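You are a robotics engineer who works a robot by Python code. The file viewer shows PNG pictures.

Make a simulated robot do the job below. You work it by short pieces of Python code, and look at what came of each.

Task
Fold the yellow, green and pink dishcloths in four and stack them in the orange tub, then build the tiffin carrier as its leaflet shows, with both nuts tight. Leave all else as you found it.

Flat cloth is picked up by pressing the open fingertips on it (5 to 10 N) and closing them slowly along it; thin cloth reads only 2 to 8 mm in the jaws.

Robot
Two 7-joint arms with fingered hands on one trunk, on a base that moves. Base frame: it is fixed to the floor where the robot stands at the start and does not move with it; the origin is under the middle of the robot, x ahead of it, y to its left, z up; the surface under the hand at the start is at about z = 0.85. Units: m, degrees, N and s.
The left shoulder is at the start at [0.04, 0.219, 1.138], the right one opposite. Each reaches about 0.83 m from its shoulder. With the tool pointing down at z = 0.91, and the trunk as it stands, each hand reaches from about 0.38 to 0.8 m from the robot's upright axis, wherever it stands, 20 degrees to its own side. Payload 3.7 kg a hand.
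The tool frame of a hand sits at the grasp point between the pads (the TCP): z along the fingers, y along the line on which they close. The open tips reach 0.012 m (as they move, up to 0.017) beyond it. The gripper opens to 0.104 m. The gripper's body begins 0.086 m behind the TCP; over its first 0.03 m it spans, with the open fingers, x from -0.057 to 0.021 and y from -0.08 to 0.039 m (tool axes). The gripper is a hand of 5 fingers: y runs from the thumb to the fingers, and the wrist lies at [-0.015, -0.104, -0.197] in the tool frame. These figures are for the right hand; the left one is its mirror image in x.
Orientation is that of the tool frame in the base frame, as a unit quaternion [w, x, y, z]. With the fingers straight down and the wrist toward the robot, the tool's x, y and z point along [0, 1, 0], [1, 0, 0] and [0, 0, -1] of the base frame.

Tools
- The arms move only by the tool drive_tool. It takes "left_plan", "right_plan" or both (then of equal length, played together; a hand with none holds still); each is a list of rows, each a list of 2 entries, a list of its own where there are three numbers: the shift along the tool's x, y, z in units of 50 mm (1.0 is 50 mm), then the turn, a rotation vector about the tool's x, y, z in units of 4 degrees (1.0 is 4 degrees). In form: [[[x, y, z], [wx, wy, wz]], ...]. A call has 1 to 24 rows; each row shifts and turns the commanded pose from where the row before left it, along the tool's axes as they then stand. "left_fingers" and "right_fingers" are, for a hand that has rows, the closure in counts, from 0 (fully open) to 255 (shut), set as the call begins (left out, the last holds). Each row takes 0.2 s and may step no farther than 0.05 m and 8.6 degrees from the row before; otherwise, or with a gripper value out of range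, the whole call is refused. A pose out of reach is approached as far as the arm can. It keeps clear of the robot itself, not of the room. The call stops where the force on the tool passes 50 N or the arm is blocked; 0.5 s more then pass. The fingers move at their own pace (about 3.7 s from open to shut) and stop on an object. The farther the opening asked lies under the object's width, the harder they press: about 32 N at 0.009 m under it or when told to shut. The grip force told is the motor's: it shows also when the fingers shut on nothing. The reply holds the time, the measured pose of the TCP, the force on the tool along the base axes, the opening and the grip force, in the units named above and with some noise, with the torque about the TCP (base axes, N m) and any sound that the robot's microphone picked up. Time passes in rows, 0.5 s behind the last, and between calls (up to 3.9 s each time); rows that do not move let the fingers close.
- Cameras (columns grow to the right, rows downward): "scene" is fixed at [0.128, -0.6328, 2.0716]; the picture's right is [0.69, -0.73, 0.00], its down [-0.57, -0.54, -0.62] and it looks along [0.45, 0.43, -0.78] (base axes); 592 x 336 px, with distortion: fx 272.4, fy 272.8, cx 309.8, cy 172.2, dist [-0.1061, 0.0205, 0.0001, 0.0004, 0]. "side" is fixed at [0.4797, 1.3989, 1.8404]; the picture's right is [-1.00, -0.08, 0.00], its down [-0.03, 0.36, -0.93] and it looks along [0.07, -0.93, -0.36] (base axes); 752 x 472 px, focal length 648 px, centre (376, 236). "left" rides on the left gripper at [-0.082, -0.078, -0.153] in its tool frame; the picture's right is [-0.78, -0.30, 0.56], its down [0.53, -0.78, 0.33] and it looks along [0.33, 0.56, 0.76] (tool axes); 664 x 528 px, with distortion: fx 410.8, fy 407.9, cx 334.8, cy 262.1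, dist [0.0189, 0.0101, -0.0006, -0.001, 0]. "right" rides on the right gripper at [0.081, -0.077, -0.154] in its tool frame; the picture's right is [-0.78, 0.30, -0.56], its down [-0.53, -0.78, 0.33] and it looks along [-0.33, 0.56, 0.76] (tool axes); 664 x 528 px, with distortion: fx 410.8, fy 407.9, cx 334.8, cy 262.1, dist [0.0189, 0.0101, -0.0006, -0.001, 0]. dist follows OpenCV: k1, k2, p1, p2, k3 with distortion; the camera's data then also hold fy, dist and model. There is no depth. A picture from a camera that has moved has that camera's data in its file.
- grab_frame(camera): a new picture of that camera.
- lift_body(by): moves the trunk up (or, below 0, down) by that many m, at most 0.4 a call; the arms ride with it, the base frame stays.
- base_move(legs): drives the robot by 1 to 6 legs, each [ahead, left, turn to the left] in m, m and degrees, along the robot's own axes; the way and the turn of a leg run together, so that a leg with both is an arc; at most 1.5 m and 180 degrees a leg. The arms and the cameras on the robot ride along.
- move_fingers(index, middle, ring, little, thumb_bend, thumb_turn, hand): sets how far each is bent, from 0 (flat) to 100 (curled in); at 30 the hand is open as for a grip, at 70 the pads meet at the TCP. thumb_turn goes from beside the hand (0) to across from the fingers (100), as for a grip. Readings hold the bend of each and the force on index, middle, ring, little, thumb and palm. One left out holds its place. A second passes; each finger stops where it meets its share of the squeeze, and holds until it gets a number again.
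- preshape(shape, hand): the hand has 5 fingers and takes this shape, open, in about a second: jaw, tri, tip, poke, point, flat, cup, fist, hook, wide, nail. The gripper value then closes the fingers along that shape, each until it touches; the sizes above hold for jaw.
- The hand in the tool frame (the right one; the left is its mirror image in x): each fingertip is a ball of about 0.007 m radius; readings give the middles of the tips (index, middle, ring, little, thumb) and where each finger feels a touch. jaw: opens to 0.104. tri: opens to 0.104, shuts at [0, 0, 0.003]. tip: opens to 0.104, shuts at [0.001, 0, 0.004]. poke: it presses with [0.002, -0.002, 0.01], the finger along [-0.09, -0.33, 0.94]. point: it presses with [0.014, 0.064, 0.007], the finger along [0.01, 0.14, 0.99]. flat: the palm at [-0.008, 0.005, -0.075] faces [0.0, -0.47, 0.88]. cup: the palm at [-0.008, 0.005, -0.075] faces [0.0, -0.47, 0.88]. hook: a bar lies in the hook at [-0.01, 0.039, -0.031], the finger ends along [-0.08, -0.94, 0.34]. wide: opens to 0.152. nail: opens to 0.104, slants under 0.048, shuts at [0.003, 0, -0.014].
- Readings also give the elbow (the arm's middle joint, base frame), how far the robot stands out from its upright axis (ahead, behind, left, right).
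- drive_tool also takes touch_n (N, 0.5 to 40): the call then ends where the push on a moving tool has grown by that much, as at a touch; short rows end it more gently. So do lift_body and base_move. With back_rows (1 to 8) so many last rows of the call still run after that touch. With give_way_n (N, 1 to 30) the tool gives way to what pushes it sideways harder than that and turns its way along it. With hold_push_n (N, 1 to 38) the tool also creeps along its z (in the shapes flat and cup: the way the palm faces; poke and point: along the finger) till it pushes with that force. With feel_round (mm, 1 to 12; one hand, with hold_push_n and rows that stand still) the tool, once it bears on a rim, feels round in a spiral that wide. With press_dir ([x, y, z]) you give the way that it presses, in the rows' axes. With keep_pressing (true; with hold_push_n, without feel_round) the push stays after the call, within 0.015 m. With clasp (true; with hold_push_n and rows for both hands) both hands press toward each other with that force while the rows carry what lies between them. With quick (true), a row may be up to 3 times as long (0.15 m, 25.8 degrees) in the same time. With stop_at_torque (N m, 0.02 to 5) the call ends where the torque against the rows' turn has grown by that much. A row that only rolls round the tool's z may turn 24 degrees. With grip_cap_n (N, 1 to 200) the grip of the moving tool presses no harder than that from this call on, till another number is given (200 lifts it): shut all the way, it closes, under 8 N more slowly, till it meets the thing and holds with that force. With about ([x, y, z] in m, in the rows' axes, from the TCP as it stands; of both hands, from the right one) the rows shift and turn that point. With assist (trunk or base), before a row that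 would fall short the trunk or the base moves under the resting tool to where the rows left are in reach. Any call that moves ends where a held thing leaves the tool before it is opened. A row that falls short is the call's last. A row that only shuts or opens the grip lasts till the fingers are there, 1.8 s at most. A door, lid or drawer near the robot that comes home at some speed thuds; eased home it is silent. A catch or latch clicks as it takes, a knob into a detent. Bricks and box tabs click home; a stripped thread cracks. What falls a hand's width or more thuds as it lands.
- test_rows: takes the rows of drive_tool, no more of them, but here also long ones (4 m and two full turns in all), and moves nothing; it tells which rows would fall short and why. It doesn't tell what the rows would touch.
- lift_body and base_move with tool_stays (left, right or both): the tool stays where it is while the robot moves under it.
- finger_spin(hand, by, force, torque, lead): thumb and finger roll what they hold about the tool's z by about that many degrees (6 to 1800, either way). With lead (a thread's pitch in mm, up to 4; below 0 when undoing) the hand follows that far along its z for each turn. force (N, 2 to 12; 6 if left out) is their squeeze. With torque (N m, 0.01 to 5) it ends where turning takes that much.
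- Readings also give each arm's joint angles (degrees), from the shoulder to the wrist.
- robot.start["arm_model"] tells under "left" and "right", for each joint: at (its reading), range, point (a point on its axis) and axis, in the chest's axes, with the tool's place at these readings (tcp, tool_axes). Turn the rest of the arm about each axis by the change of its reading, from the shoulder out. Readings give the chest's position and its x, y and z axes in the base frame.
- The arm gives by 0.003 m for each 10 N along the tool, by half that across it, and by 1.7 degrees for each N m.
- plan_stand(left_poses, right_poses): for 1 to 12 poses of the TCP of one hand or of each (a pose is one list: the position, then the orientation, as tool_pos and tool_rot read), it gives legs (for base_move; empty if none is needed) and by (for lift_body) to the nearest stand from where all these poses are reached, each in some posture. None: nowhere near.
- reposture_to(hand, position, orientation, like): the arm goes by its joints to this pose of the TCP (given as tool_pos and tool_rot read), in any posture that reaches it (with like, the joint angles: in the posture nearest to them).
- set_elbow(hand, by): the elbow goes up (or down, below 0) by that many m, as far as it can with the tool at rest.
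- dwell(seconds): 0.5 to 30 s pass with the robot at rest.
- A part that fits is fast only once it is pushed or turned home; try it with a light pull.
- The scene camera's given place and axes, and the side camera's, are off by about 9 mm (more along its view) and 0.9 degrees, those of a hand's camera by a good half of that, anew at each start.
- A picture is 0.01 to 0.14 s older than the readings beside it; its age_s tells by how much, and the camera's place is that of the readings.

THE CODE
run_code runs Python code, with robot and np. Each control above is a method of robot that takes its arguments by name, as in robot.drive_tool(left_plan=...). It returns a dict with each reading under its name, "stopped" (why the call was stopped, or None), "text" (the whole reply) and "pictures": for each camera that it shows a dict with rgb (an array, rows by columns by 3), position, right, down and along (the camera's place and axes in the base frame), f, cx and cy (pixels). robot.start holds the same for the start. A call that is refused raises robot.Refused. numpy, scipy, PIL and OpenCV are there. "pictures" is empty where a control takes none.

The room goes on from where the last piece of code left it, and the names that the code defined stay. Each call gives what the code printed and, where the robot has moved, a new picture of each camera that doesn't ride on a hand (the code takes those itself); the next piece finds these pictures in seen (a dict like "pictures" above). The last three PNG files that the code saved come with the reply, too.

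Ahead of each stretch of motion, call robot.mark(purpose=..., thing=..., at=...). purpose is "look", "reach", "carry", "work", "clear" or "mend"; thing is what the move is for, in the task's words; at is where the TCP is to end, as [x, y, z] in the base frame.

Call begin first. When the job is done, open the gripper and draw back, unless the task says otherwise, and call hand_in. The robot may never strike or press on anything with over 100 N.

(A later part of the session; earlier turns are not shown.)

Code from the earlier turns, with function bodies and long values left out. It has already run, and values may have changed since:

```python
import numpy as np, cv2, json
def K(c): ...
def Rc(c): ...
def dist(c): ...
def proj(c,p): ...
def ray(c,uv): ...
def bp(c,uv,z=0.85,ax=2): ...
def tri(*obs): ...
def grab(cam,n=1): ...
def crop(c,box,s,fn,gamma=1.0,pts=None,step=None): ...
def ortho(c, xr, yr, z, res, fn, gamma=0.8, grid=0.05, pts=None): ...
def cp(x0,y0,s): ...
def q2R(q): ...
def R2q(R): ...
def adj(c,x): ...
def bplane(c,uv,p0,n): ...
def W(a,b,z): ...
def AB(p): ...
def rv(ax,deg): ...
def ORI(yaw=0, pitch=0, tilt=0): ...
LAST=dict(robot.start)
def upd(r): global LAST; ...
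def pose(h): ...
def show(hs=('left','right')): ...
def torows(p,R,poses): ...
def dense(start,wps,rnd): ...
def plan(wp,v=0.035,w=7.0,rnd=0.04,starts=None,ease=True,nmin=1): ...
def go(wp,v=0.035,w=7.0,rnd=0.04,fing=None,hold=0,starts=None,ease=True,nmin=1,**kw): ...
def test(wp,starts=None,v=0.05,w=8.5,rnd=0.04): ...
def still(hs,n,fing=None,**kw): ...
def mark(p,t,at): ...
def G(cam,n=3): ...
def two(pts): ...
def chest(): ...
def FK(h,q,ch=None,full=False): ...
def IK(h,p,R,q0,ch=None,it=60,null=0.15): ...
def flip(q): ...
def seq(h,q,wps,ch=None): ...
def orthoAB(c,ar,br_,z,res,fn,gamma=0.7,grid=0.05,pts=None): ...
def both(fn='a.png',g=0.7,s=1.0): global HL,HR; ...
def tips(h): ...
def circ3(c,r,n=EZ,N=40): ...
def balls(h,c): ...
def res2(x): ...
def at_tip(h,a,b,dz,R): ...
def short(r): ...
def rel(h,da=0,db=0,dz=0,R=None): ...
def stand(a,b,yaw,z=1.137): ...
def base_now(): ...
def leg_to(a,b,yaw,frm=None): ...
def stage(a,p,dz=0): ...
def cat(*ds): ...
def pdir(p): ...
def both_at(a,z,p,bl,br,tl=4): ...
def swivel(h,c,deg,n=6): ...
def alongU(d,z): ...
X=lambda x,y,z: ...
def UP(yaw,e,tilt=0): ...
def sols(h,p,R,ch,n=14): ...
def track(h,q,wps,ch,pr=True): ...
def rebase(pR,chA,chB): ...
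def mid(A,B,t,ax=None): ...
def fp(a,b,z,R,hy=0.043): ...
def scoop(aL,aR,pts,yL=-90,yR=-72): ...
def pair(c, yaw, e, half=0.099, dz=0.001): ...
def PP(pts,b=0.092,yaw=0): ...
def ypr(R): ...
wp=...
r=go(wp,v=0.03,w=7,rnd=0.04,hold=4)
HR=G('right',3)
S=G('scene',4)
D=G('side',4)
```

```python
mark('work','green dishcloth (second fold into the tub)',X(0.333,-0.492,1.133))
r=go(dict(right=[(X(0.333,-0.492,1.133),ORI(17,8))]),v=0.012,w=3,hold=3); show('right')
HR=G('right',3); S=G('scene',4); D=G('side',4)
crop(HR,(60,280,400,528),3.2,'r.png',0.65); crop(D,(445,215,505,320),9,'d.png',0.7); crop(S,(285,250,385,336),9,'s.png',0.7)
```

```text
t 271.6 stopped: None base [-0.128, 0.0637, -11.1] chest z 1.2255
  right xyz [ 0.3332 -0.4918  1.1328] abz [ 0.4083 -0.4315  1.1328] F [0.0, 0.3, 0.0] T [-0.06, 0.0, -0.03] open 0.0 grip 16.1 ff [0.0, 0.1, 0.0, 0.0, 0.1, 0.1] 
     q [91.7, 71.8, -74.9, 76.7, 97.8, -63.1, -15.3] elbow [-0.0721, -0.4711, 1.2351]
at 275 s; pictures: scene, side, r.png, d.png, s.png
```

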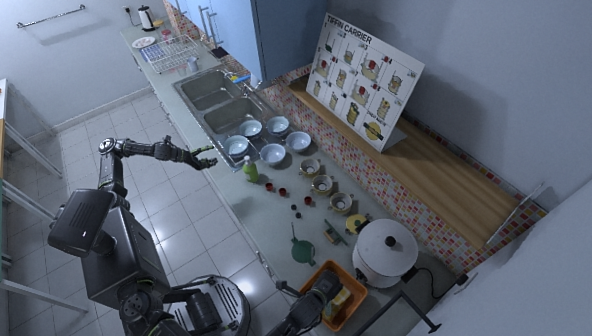

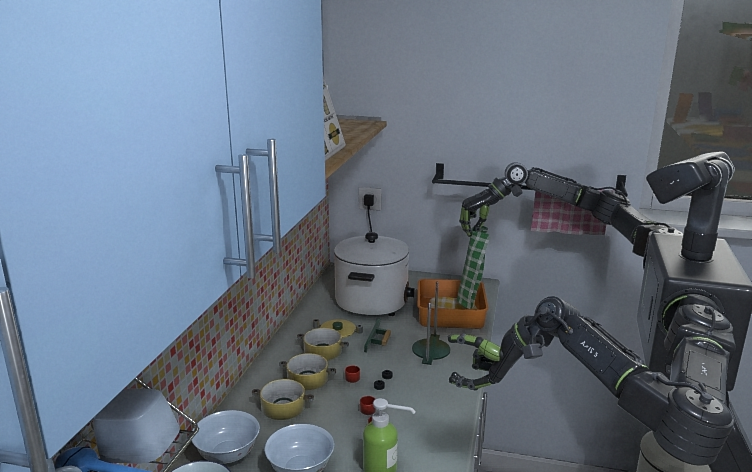

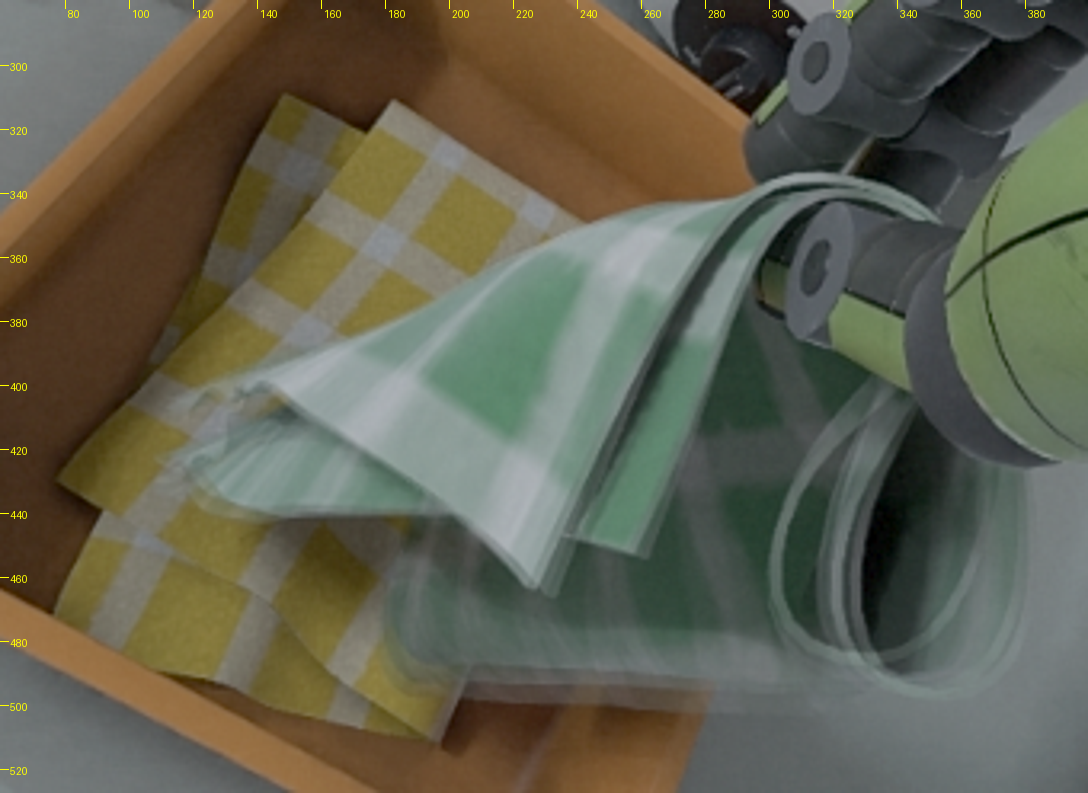

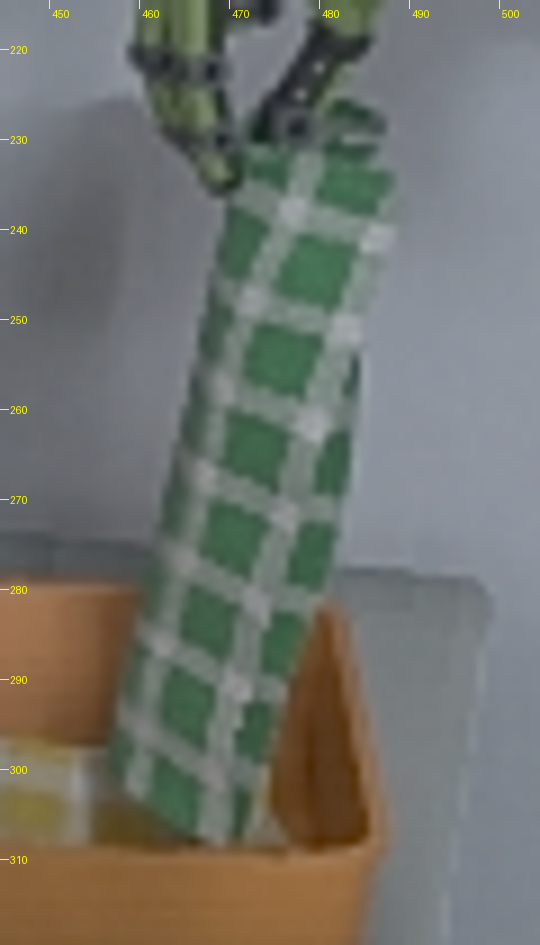

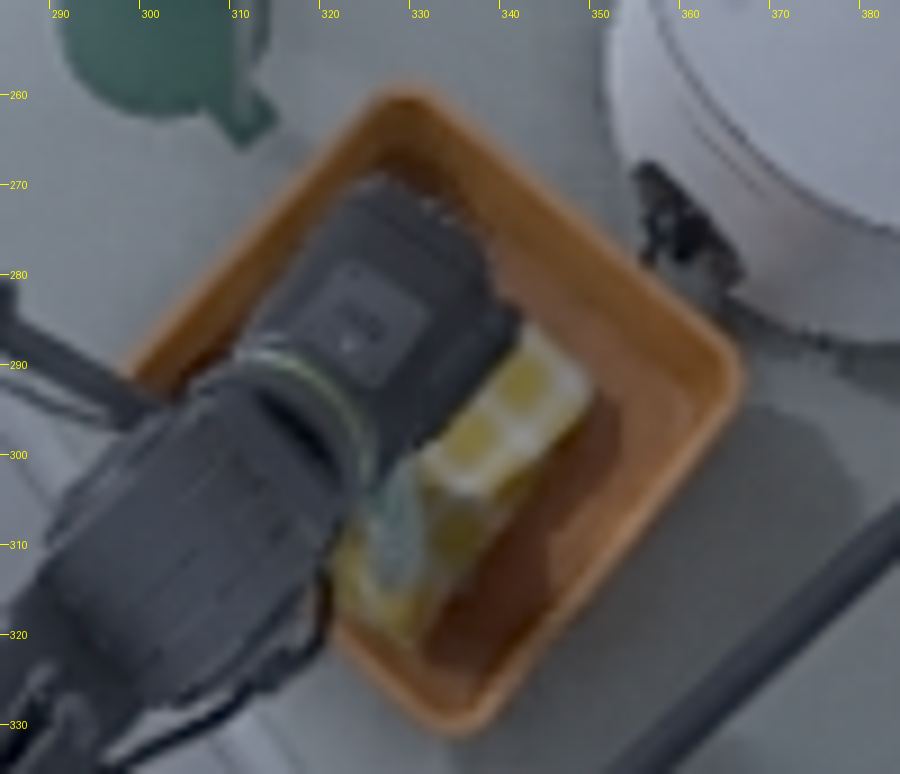

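```python
HR=G('right',1); S=G('scene',2); D=G('side',2)
crop(HR,(60,280,400,528),3.2,'r.png',0.65); crop(D,(445,215,505,320),9,'d.png',0.7)
for z in (0.885,0.90):
    print(z,[np.round(bp(HR,uv,z)[0],3) for uv in [(119,405),(117,425),(190,490),(183,470)]])
print(np.round(bp(D,(457.5,301),-0.49,1),3))
```

```text
0.885 [array([ 0.332, -0.453,  0.885]), array([ 0.319, -0.461,  0.885]), array([ 0.306, -0.542,  0.885]), array([ 0.315, -0.528,  0.885])]
0.9 [array([ 0.328, -0.452,  0.9  ]), array([ 0.315, -0.46 ,  0.9  ]), array([ 0.303, -0.537,  0.9  ]), array([ 0.312, -0.524,  0.9  ])]
[[ 0.361 -0.49   0.895]]
at 275 s; pictures: r.png, d.png
```

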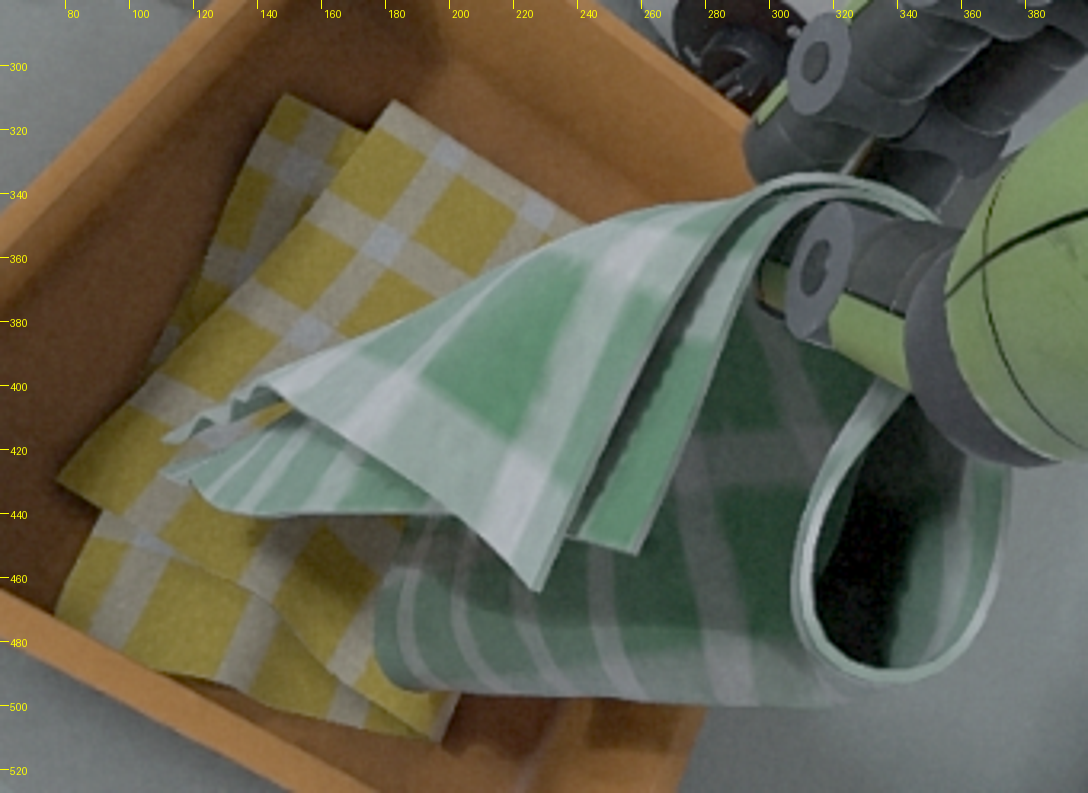

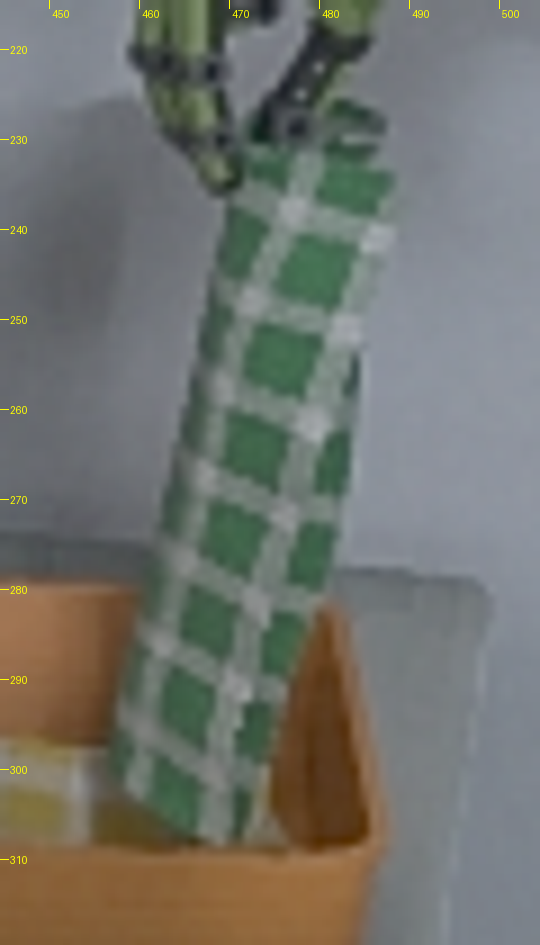

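```python
wp=dict(right=[(X(0.338,-0.493,1.124),ORI(17,-3)),(X(0.362,-0.494,1.106),ORI(17,-10)),(X(0.405,-0.495,1.072),ORI(15,-11)),(X(0.440,-0.495,1.03),ORI(12,-3))])
test(wp)
r=go(wp,v=0.014,w=3,rnd=0.015,hold=1); print(short(r)); show('right')
HR=G('right',1); S=G('scene',2); D=G('side',2)
crop(HR,(0,200,450,528),2.4,'r.png',0.65); crop(D,(405,215,505,330),8,'d.png',0.7); crop(S,(285,250,385,336),9,'s.png',0.7)
```

```text
every row is in reach
right fingertips at the last pose, as now bent (base frame): [[0.443, -0.484, 1.026], [0.442, -0.502, 1.025], [0.441, -0.519, 1.097], [0.441, -0.532, 1.101], [0.43, -0.494, 1.027]]
[]
t 277.9 stopped: None base [-0.128, 0.0637, -11.1] chest z 1.2253
  right xyz [ 0.4401 -0.4939  1.0307] abz [ 0.5141 -0.4163  1.0307] F [0.0, 0.2, -0.1] T [-0.03, -0.01, -0.01] open 0.0 grip 16.0 ff [0.0, 0.0, 0.0, 0.0, 0.1, 0.0] 
     q [86.2, 42.4, -75.1, 35.8, 91.7, -63.3, -24.2] elbow [0.0742, -0.4019, 1.215]
at 278 s; pictures: scene, side, r.png, d.png, s.png
```

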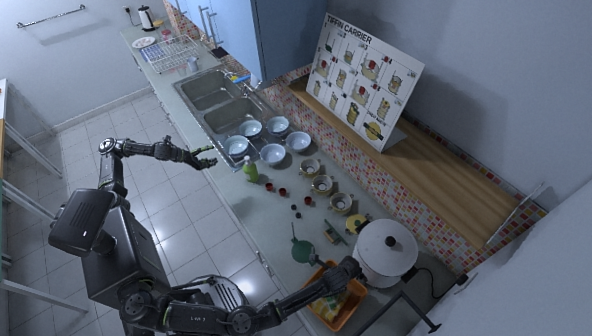

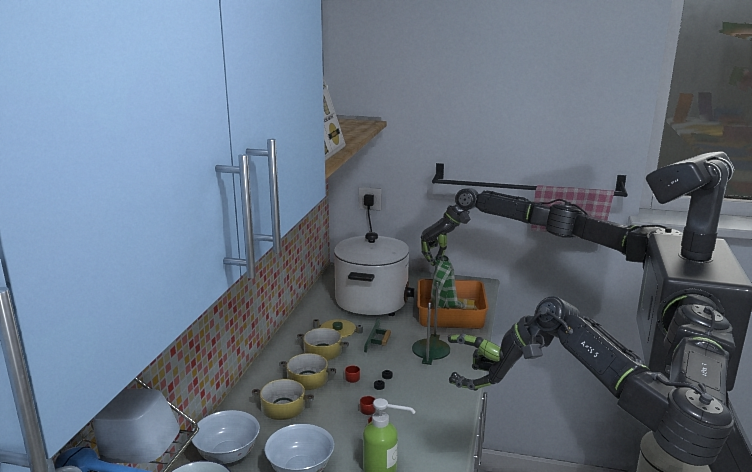

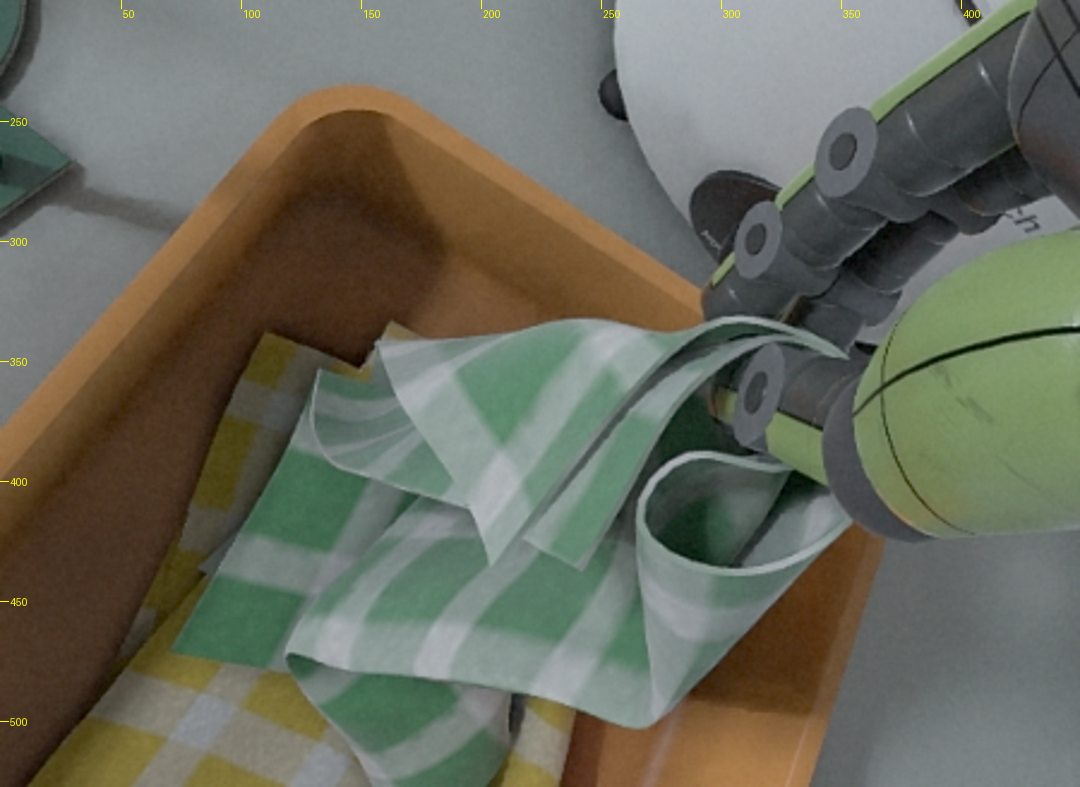

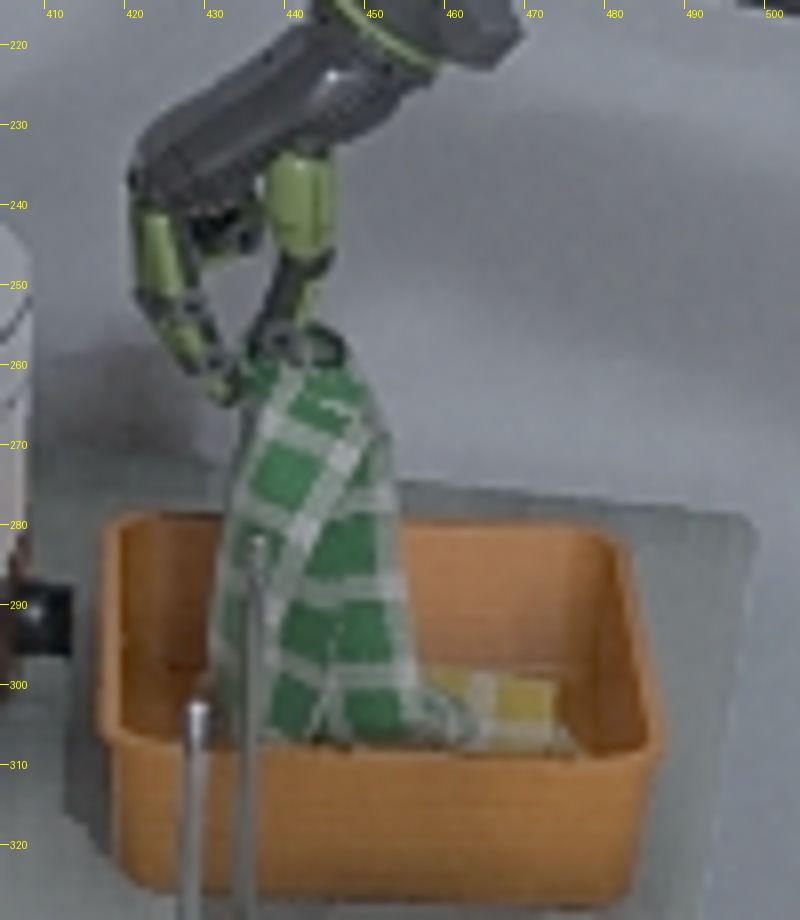

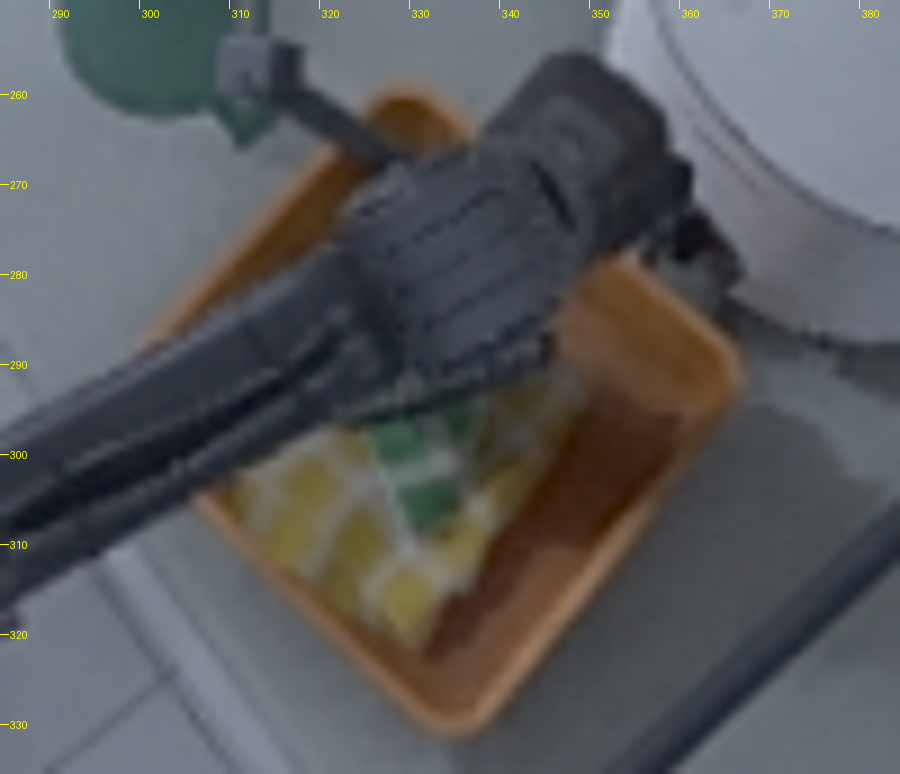

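```python
mark('mend','green dishcloth (kinked on landing, lay it again over the rim)',X(0.385,-0.495,1.07))
wp=dict(right=[(X(0.385,-0.494,1.12),ORI(12,0)),(X(0.335,-0.494,1.19),ORI(12,0)),(X(0.245,-0.492,1.19),ORI(14,0)),(X(0.238,-0.492,1.13),ORI(14,0)),(X(0.29,-0.493,1.105),ORI(13,-5)),(X(0.385,-0.495,1.07),ORI(11,-8))])
track('right',np.array(LAST['right_joint angles']),wp['right'],chest())
r=go(wp,v=0.02,w=4,rnd=0.03,hold=1); print(short(r)); show('right')
HR=G('right',1); S=G('scene',2); D=G('side',2)
crop(HR,(0,200,450,528),2.4,'r.png',0.65); crop(D,(405,215,515,330),8,'d.png',0.7); crop(S,(285,250,385,336),9,'s.png',0.7)
```

```text
right [ 0.46 -0.43  1.12] [ 92.  57. -74.  59.  90. -70. -13.] err 0.000 step 10 elb [ 0.08 -0.44  1.24] wr [ 0.36 -0.46  1.32]
  right [ 0.41 -0.43  1.19] [100.  63. -72.  66.  90. -80. -10.] err 0.000 step 3 elb [ 0.05 -0.45  1.26] wr [ 0.31 -0.47  1.39]
  right [ 0.32 -0.45  1.19] [ 99.  79. -70.  85.  95. -82.  -8.] err 0.000 step 7 elb [-0.03 -0.49  1.25] wr [ 0.22 -0.49  1.39]
  right [ 0.31 -0.45  1.13] [ 92.  84. -73.  91.  96. -72.  -9.] err 0.000 step 5 elb [-0.06 -0.49  1.23] wr [ 0.22 -0.49  1.33]
  right [ 0.37 -0.44  1.1 ] [ 91.  73. -75.  79.  92. -74.  -8.] err 0.000 step 6 elb [ 0.   -0.48  1.23] wr [ 0.28 -0.47  1.31]
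  right [ 0.46 -0.43  1.07] [ 90.  52. -77.  51.  89. -72. -15.] err 0.000 step 11 elb [ 0.1  -0.42  1.23] wr [ 0.39 -0.46  1.28]
[]
t 284.3 stopped: None base [-0.128, 0.0637, -11.1] chest z 1.2267
  right xyz [ 0.3847 -0.4949  1.0693] abz [ 0.4596 -0.4262  1.0693] F [0.2, 0.3, 0.0] T [-0.06, 0.03, -0.01] open 0.0 grip 15.7 ff [0.1, 0.1, 0.0, 0.1, 0.0, 0.0] 
     q [91.3, 53.1, -80.1, 53.3, 90.9, -70.4, -13.7] elbow [0.025, -0.4358, 1.2348]
at 285 s; pictures: scene, side, r.png, d.png, s.png
```

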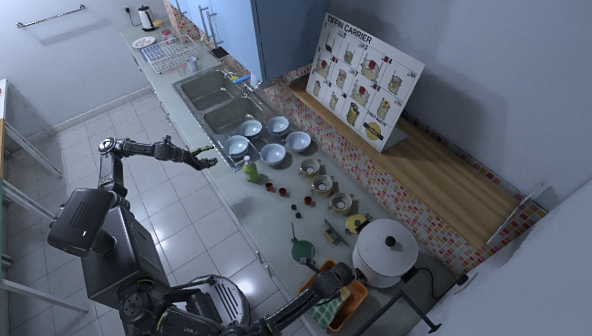

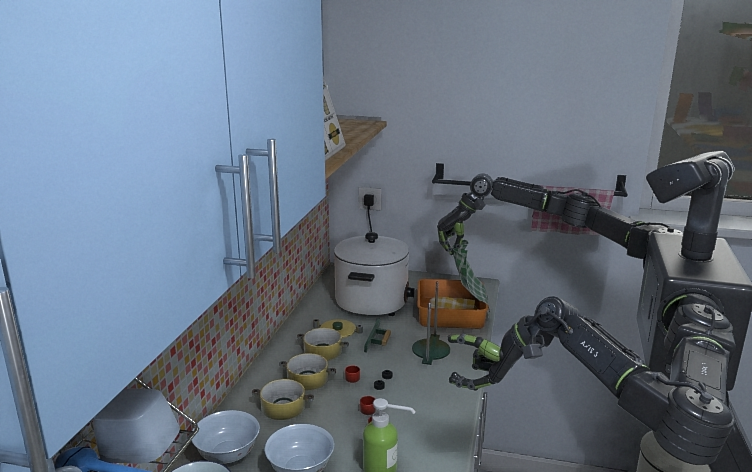

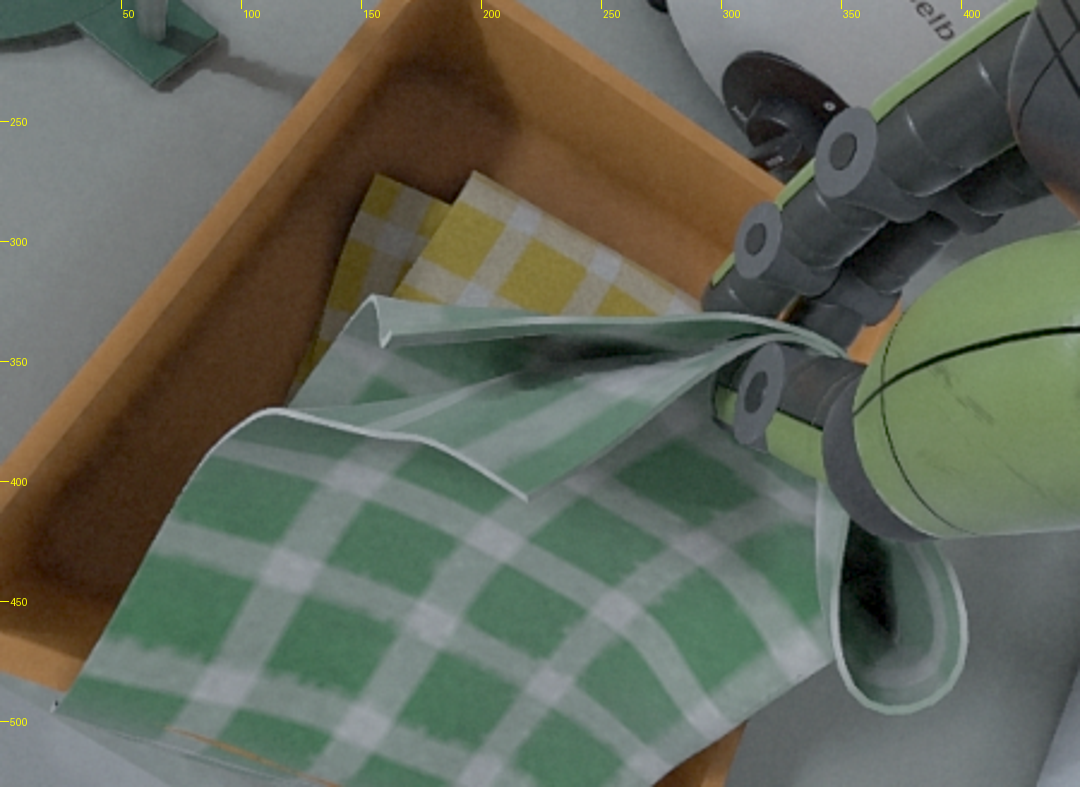

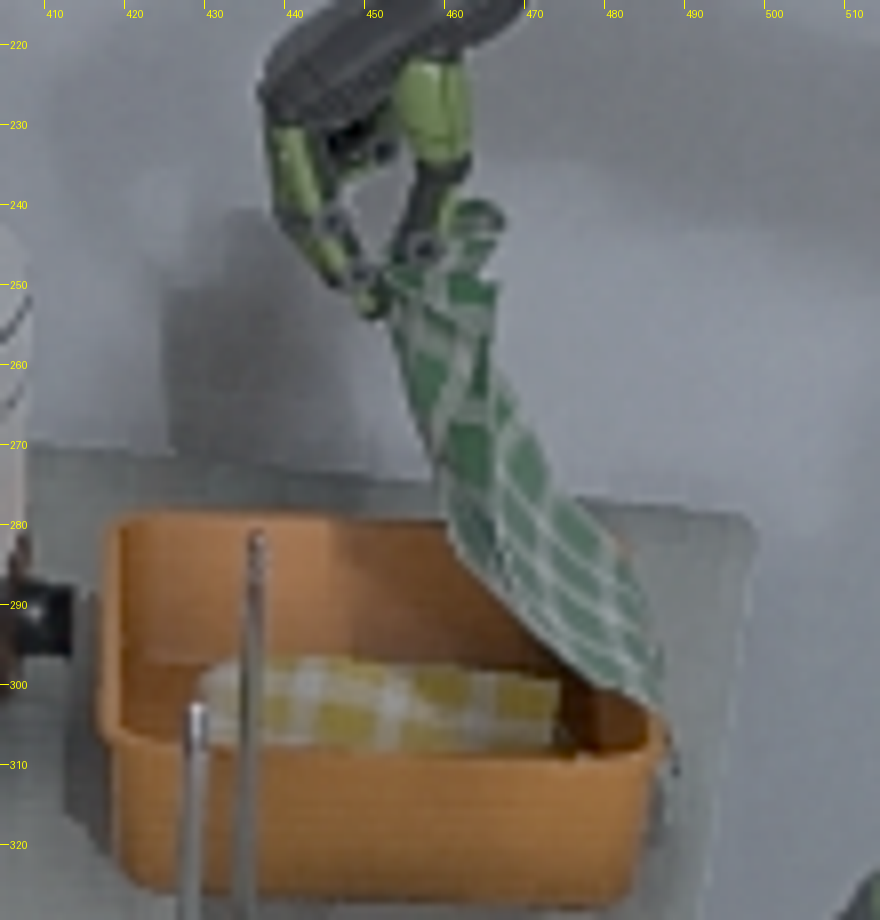

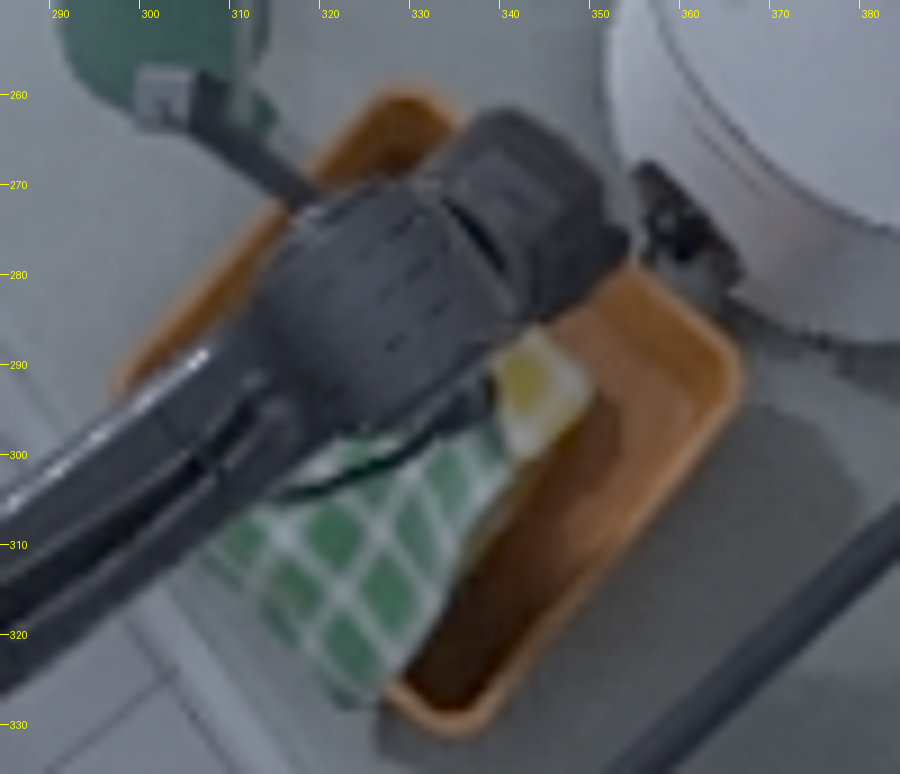

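```python
mark('work','green dishcloth (second fold into the tub)',X(0.44,-0.495,1.058))
wp=dict(right=[(X(0.44,-0.495,1.058),ORI(10,0))])
r=go(wp,v=0.011,w=3,hold=2); print(short(r)); show('right')
HR=G('right',1); S=G('scene',2); D=G('side',2)
crop(HR,(0,200,450,528),2.4,'r.png',0.65); crop(D,(405,215,515,330),8,'d.png',0.7); crop(S,(285,250,385,336),9,'s.png',0.7)
```

```text
[]
t 286.9 stopped: None base [-0.128, 0.0637, -11.1] chest z 1.2267
  right xyz [ 0.4402 -0.4954  1.0579] abz [ 0.5145 -0.4178  1.0579] F [-0.1, 0.2, -0.1] T [-0.04, -0.03, -0.01] open 0.0 grip 16.3 ff [0.1, 0.0, 0.0, 0.0, 0.0, 0.1] 
     q [88.3, 45.9, -76.9, 42.4, 91.0, -61.7, -18.1] elbow [0.0591, -0.414, 1.2251]
at 288 s; pictures: scene, side, r.png, d.png, s.png
```

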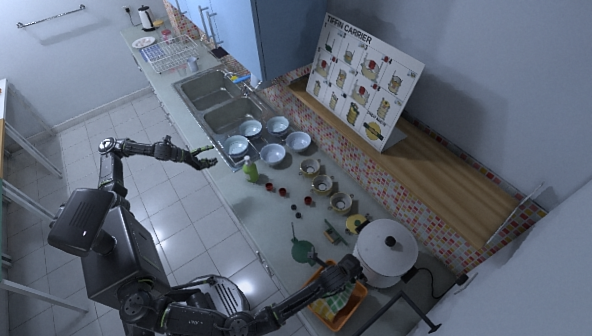

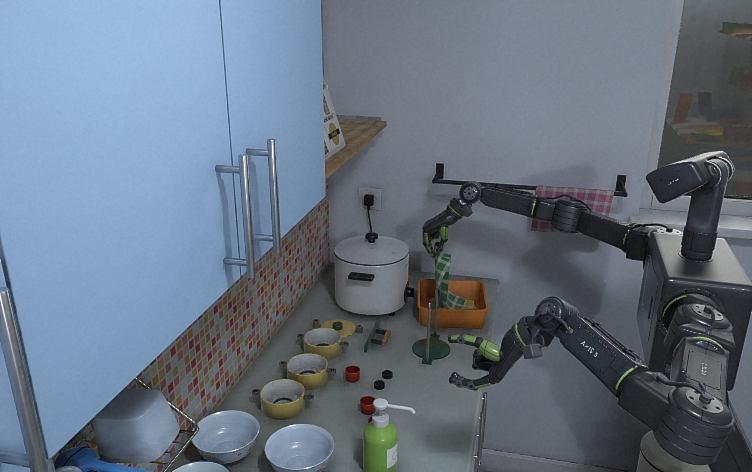

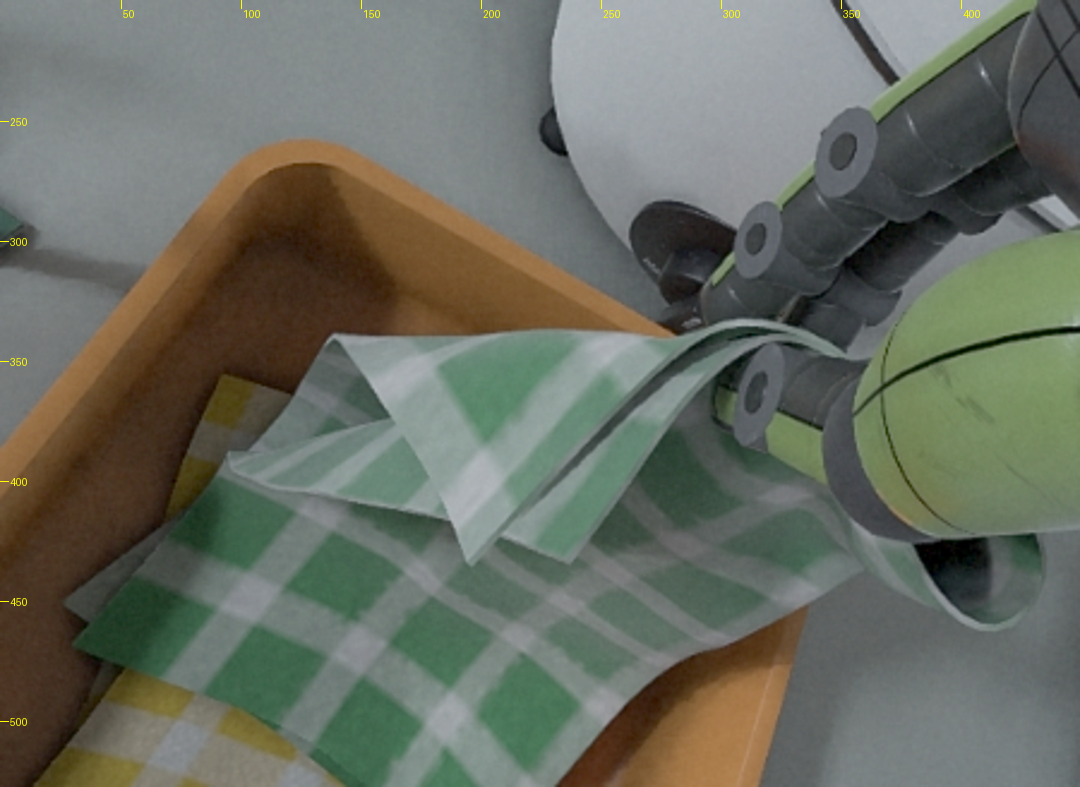

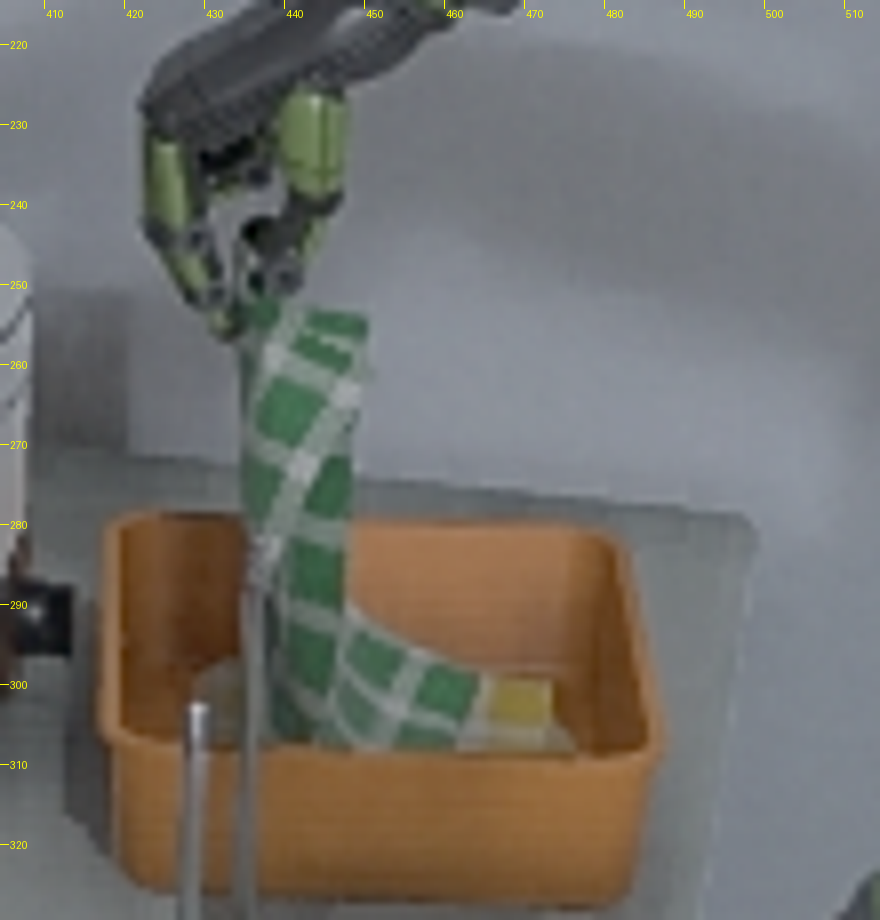

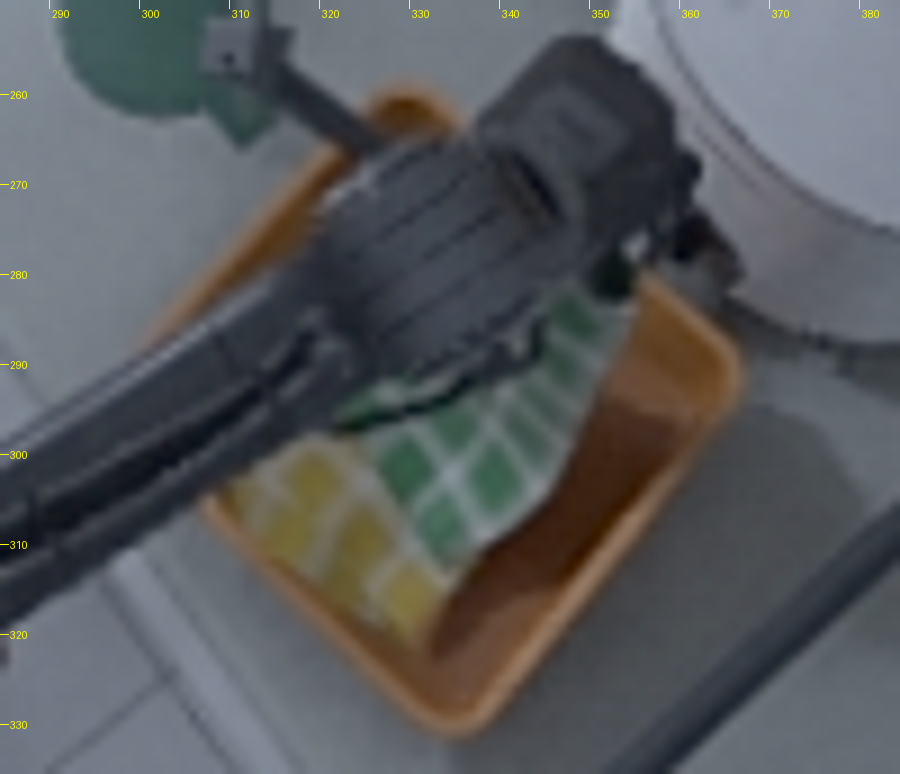

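```python
print([np.round(bp(HR,uv,z)[0],3) for uv,z in [((31,469),0.868),((26,451),0.862),((140,525),0.87),((96,390),0.875),((232,527),0.885)]])
print([np.round(bp(S,uv,z)[0],3) for uv,z in [((334.5,315),0.88),((322,297),0.87),((346,303),0.90)]])
print(np.round(bp(D,(465,302),-0.54,1),3))
```

```text
[array([ 0.353, -0.429,  0.868]), array([ 0.36 , -0.421,  0.862]), array([ 0.344, -0.506,  0.87 ]), array([ 0.406, -0.434,  0.875]), array([ 0.361, -0.562,  0.885])]
[array([ 0.33 , -0.558,  0.88 ]), array([ 0.35 , -0.472,  0.87 ]), array([ 0.393, -0.563,  0.9  ])]
[[ 0.333 -0.54   0.867]]
at 288 s; pictures: none, as the robot has not moved
```

```python
wp=dict(right=[(X(0.462,-0.506,1.005),ORI(3,12)),(X(0.455,-0.506,0.972),ORI(2,16)),(X(0.425,-0.502,0.94),ORI(2,16)),(X(0.395,-0.498,0.922),ORI(2,14))])
test(wp)
r=go(wp,v=0.013,w=3,rnd=0.015,hold=1); print(short(r)); show('right')
HR=G('right',1); S=G('scene',2); D=G('side',2)
crop(HR,(0,150,500,528),2.2,'r.png',0.65); crop(D,(405,245,505,330),8,'d.png',0.7); crop(S,(285,250,385,336),9,'s.png',0.7)
```

```text
every row is in reach
right fingertips at the last pose, as now bent (base frame): [[0.401, -0.488, 0.919], [0.398, -0.506, 0.917], [0.372, -0.52, 0.985], [0.369, -0.532, 0.988], [0.387, -0.496, 0.915]]
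[]
t 291.1 stopped: None base [-0.128, 0.0637, -11.1] chest z 1.225
  right xyz [ 0.3948 -0.4976  0.9217] abz [ 0.47   -0.4273  0.9217] F [0.1, 0.3, 0.2] T [-0.05, 0.03, -0.02] open 0.0 grip 15.9 ff [0.0, 0.0, 0.0, 0.0, 0.1, 0.1] 
     q [68.9, 63.5, -84.5, 71.1, 77.8, -23.4, 9.5] elbow [-0.0369, -0.4569, 1.17]
at 291 s; pictures: scene, side, r.png, d.png, s.png
```

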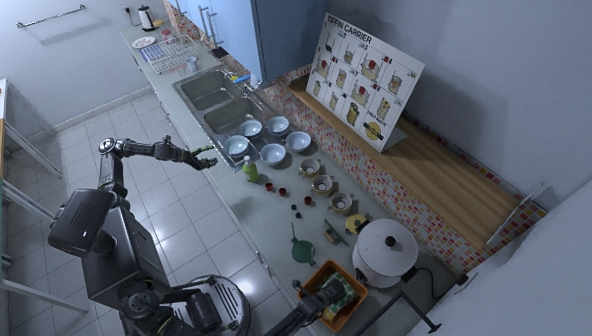

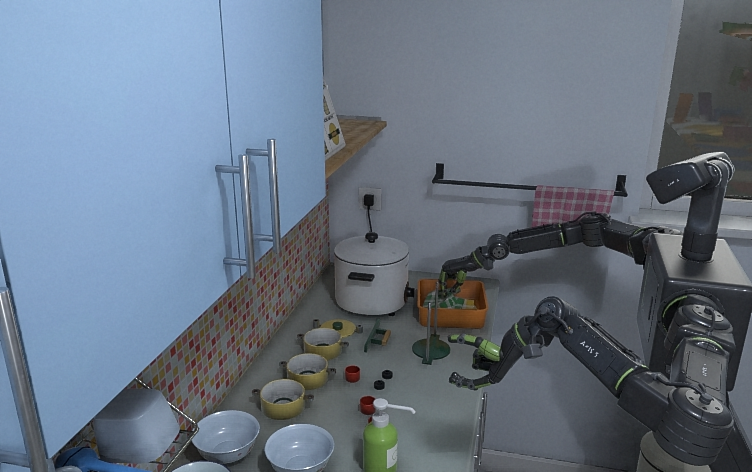

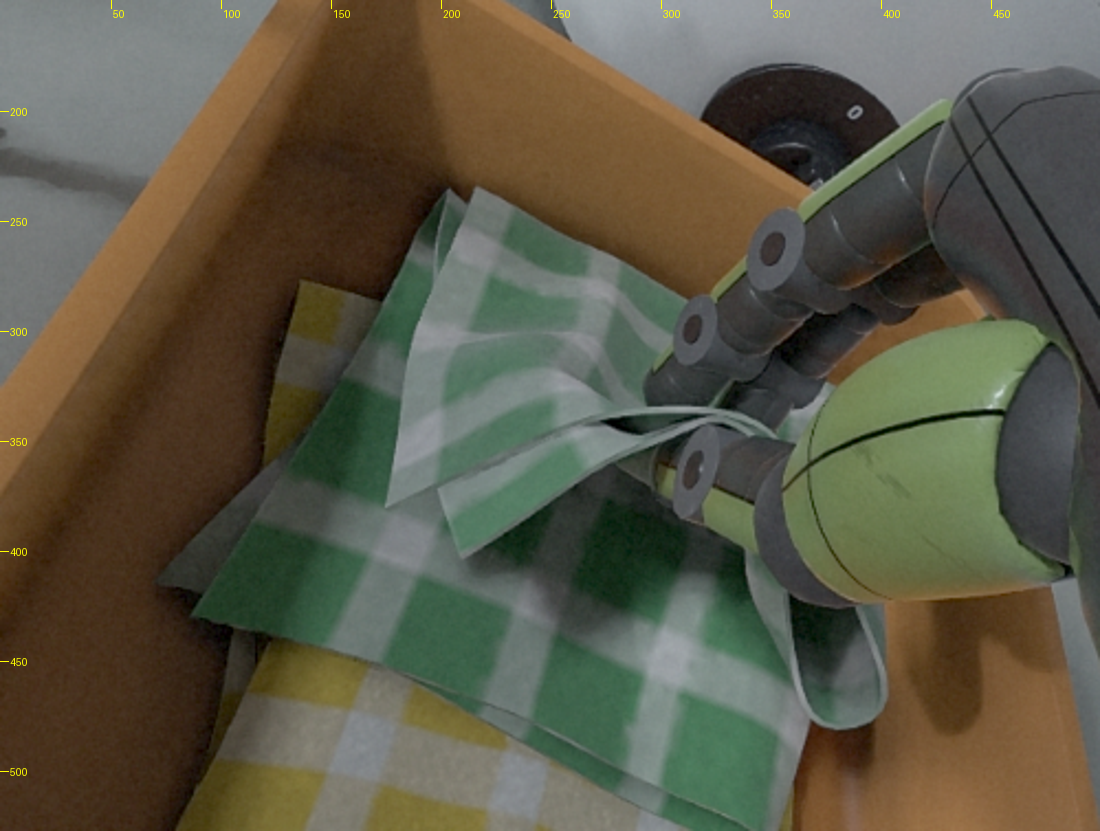

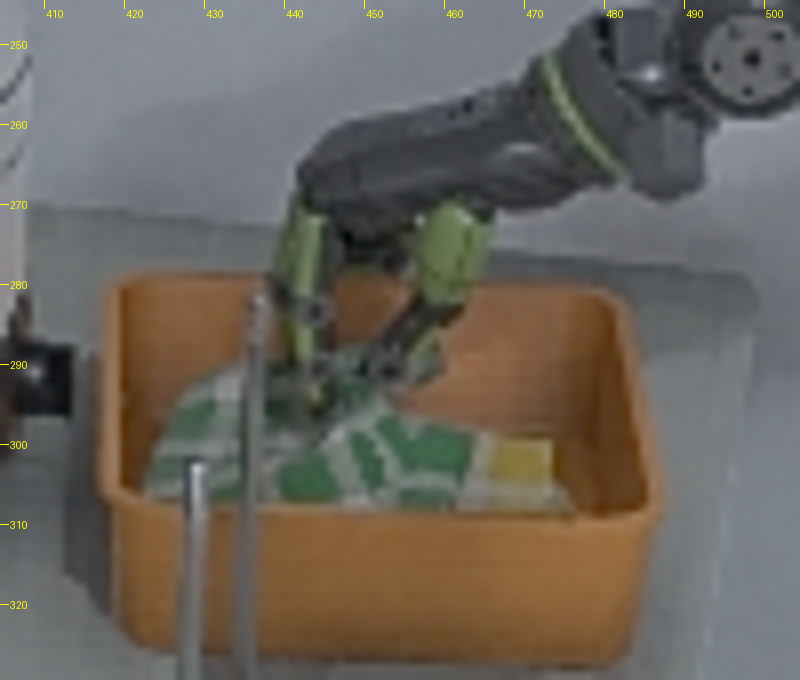

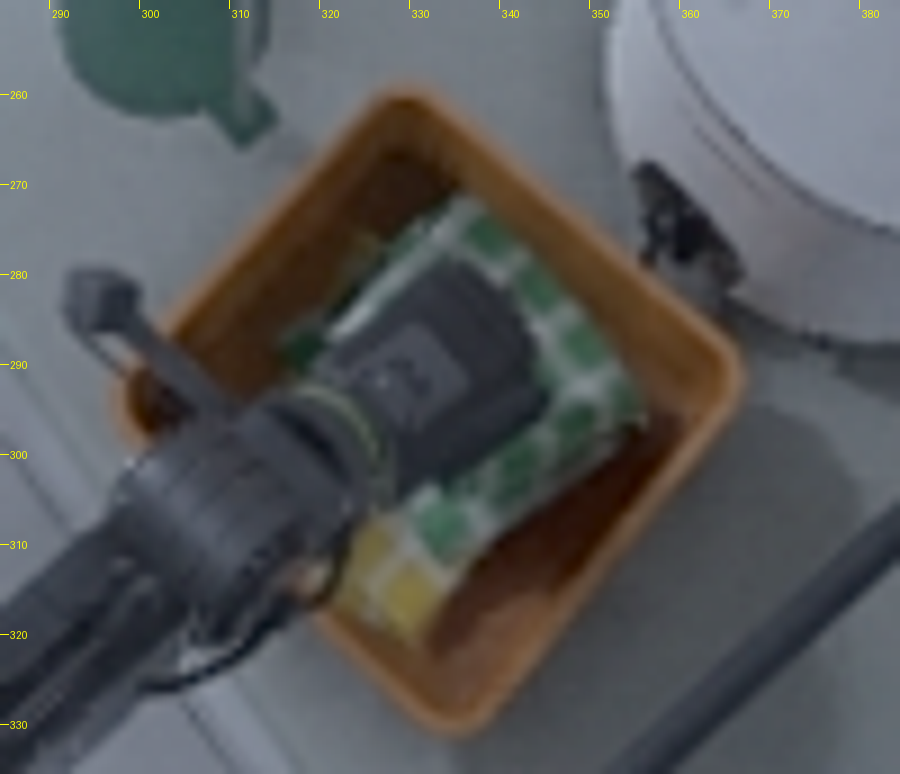

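```python
r=go(dict(right=[(X(0.367,-0.492,0.906),ORI(2,14))]),v=0.01,hold=1); show('right')
HR0=G('right',1); crop(HR0,(0,150,500,528),2.2,'r0.png',0.65)
print([np.round(bp(HR0,uv,z)[0],3) for uv,z in [((175,380),0.9)]])
```

```text
t 292.6 stopped: None base [-0.128, 0.0637, -11.1] chest z 1.225
  right xyz [ 0.3674 -0.4924  0.9059] abz [ 0.4421 -0.4266  0.9059] F [-0.1, 0.3, 0.0] T [-0.05, -0.01, -0.02] open 0.0 grip 16.4 ff [0.0, 0.0, 0.0, 0.0, 0.1, 0.0] 
     q [65.6, 67.7, -84.7, 77.4, 70.8, -20.7, 17.0] elbow [-0.0611, -0.464, 1.1699]
[array([ 0.33 , -0.435,  0.9  ])]
at 293 s; pictures: scene, side, r0.png
```

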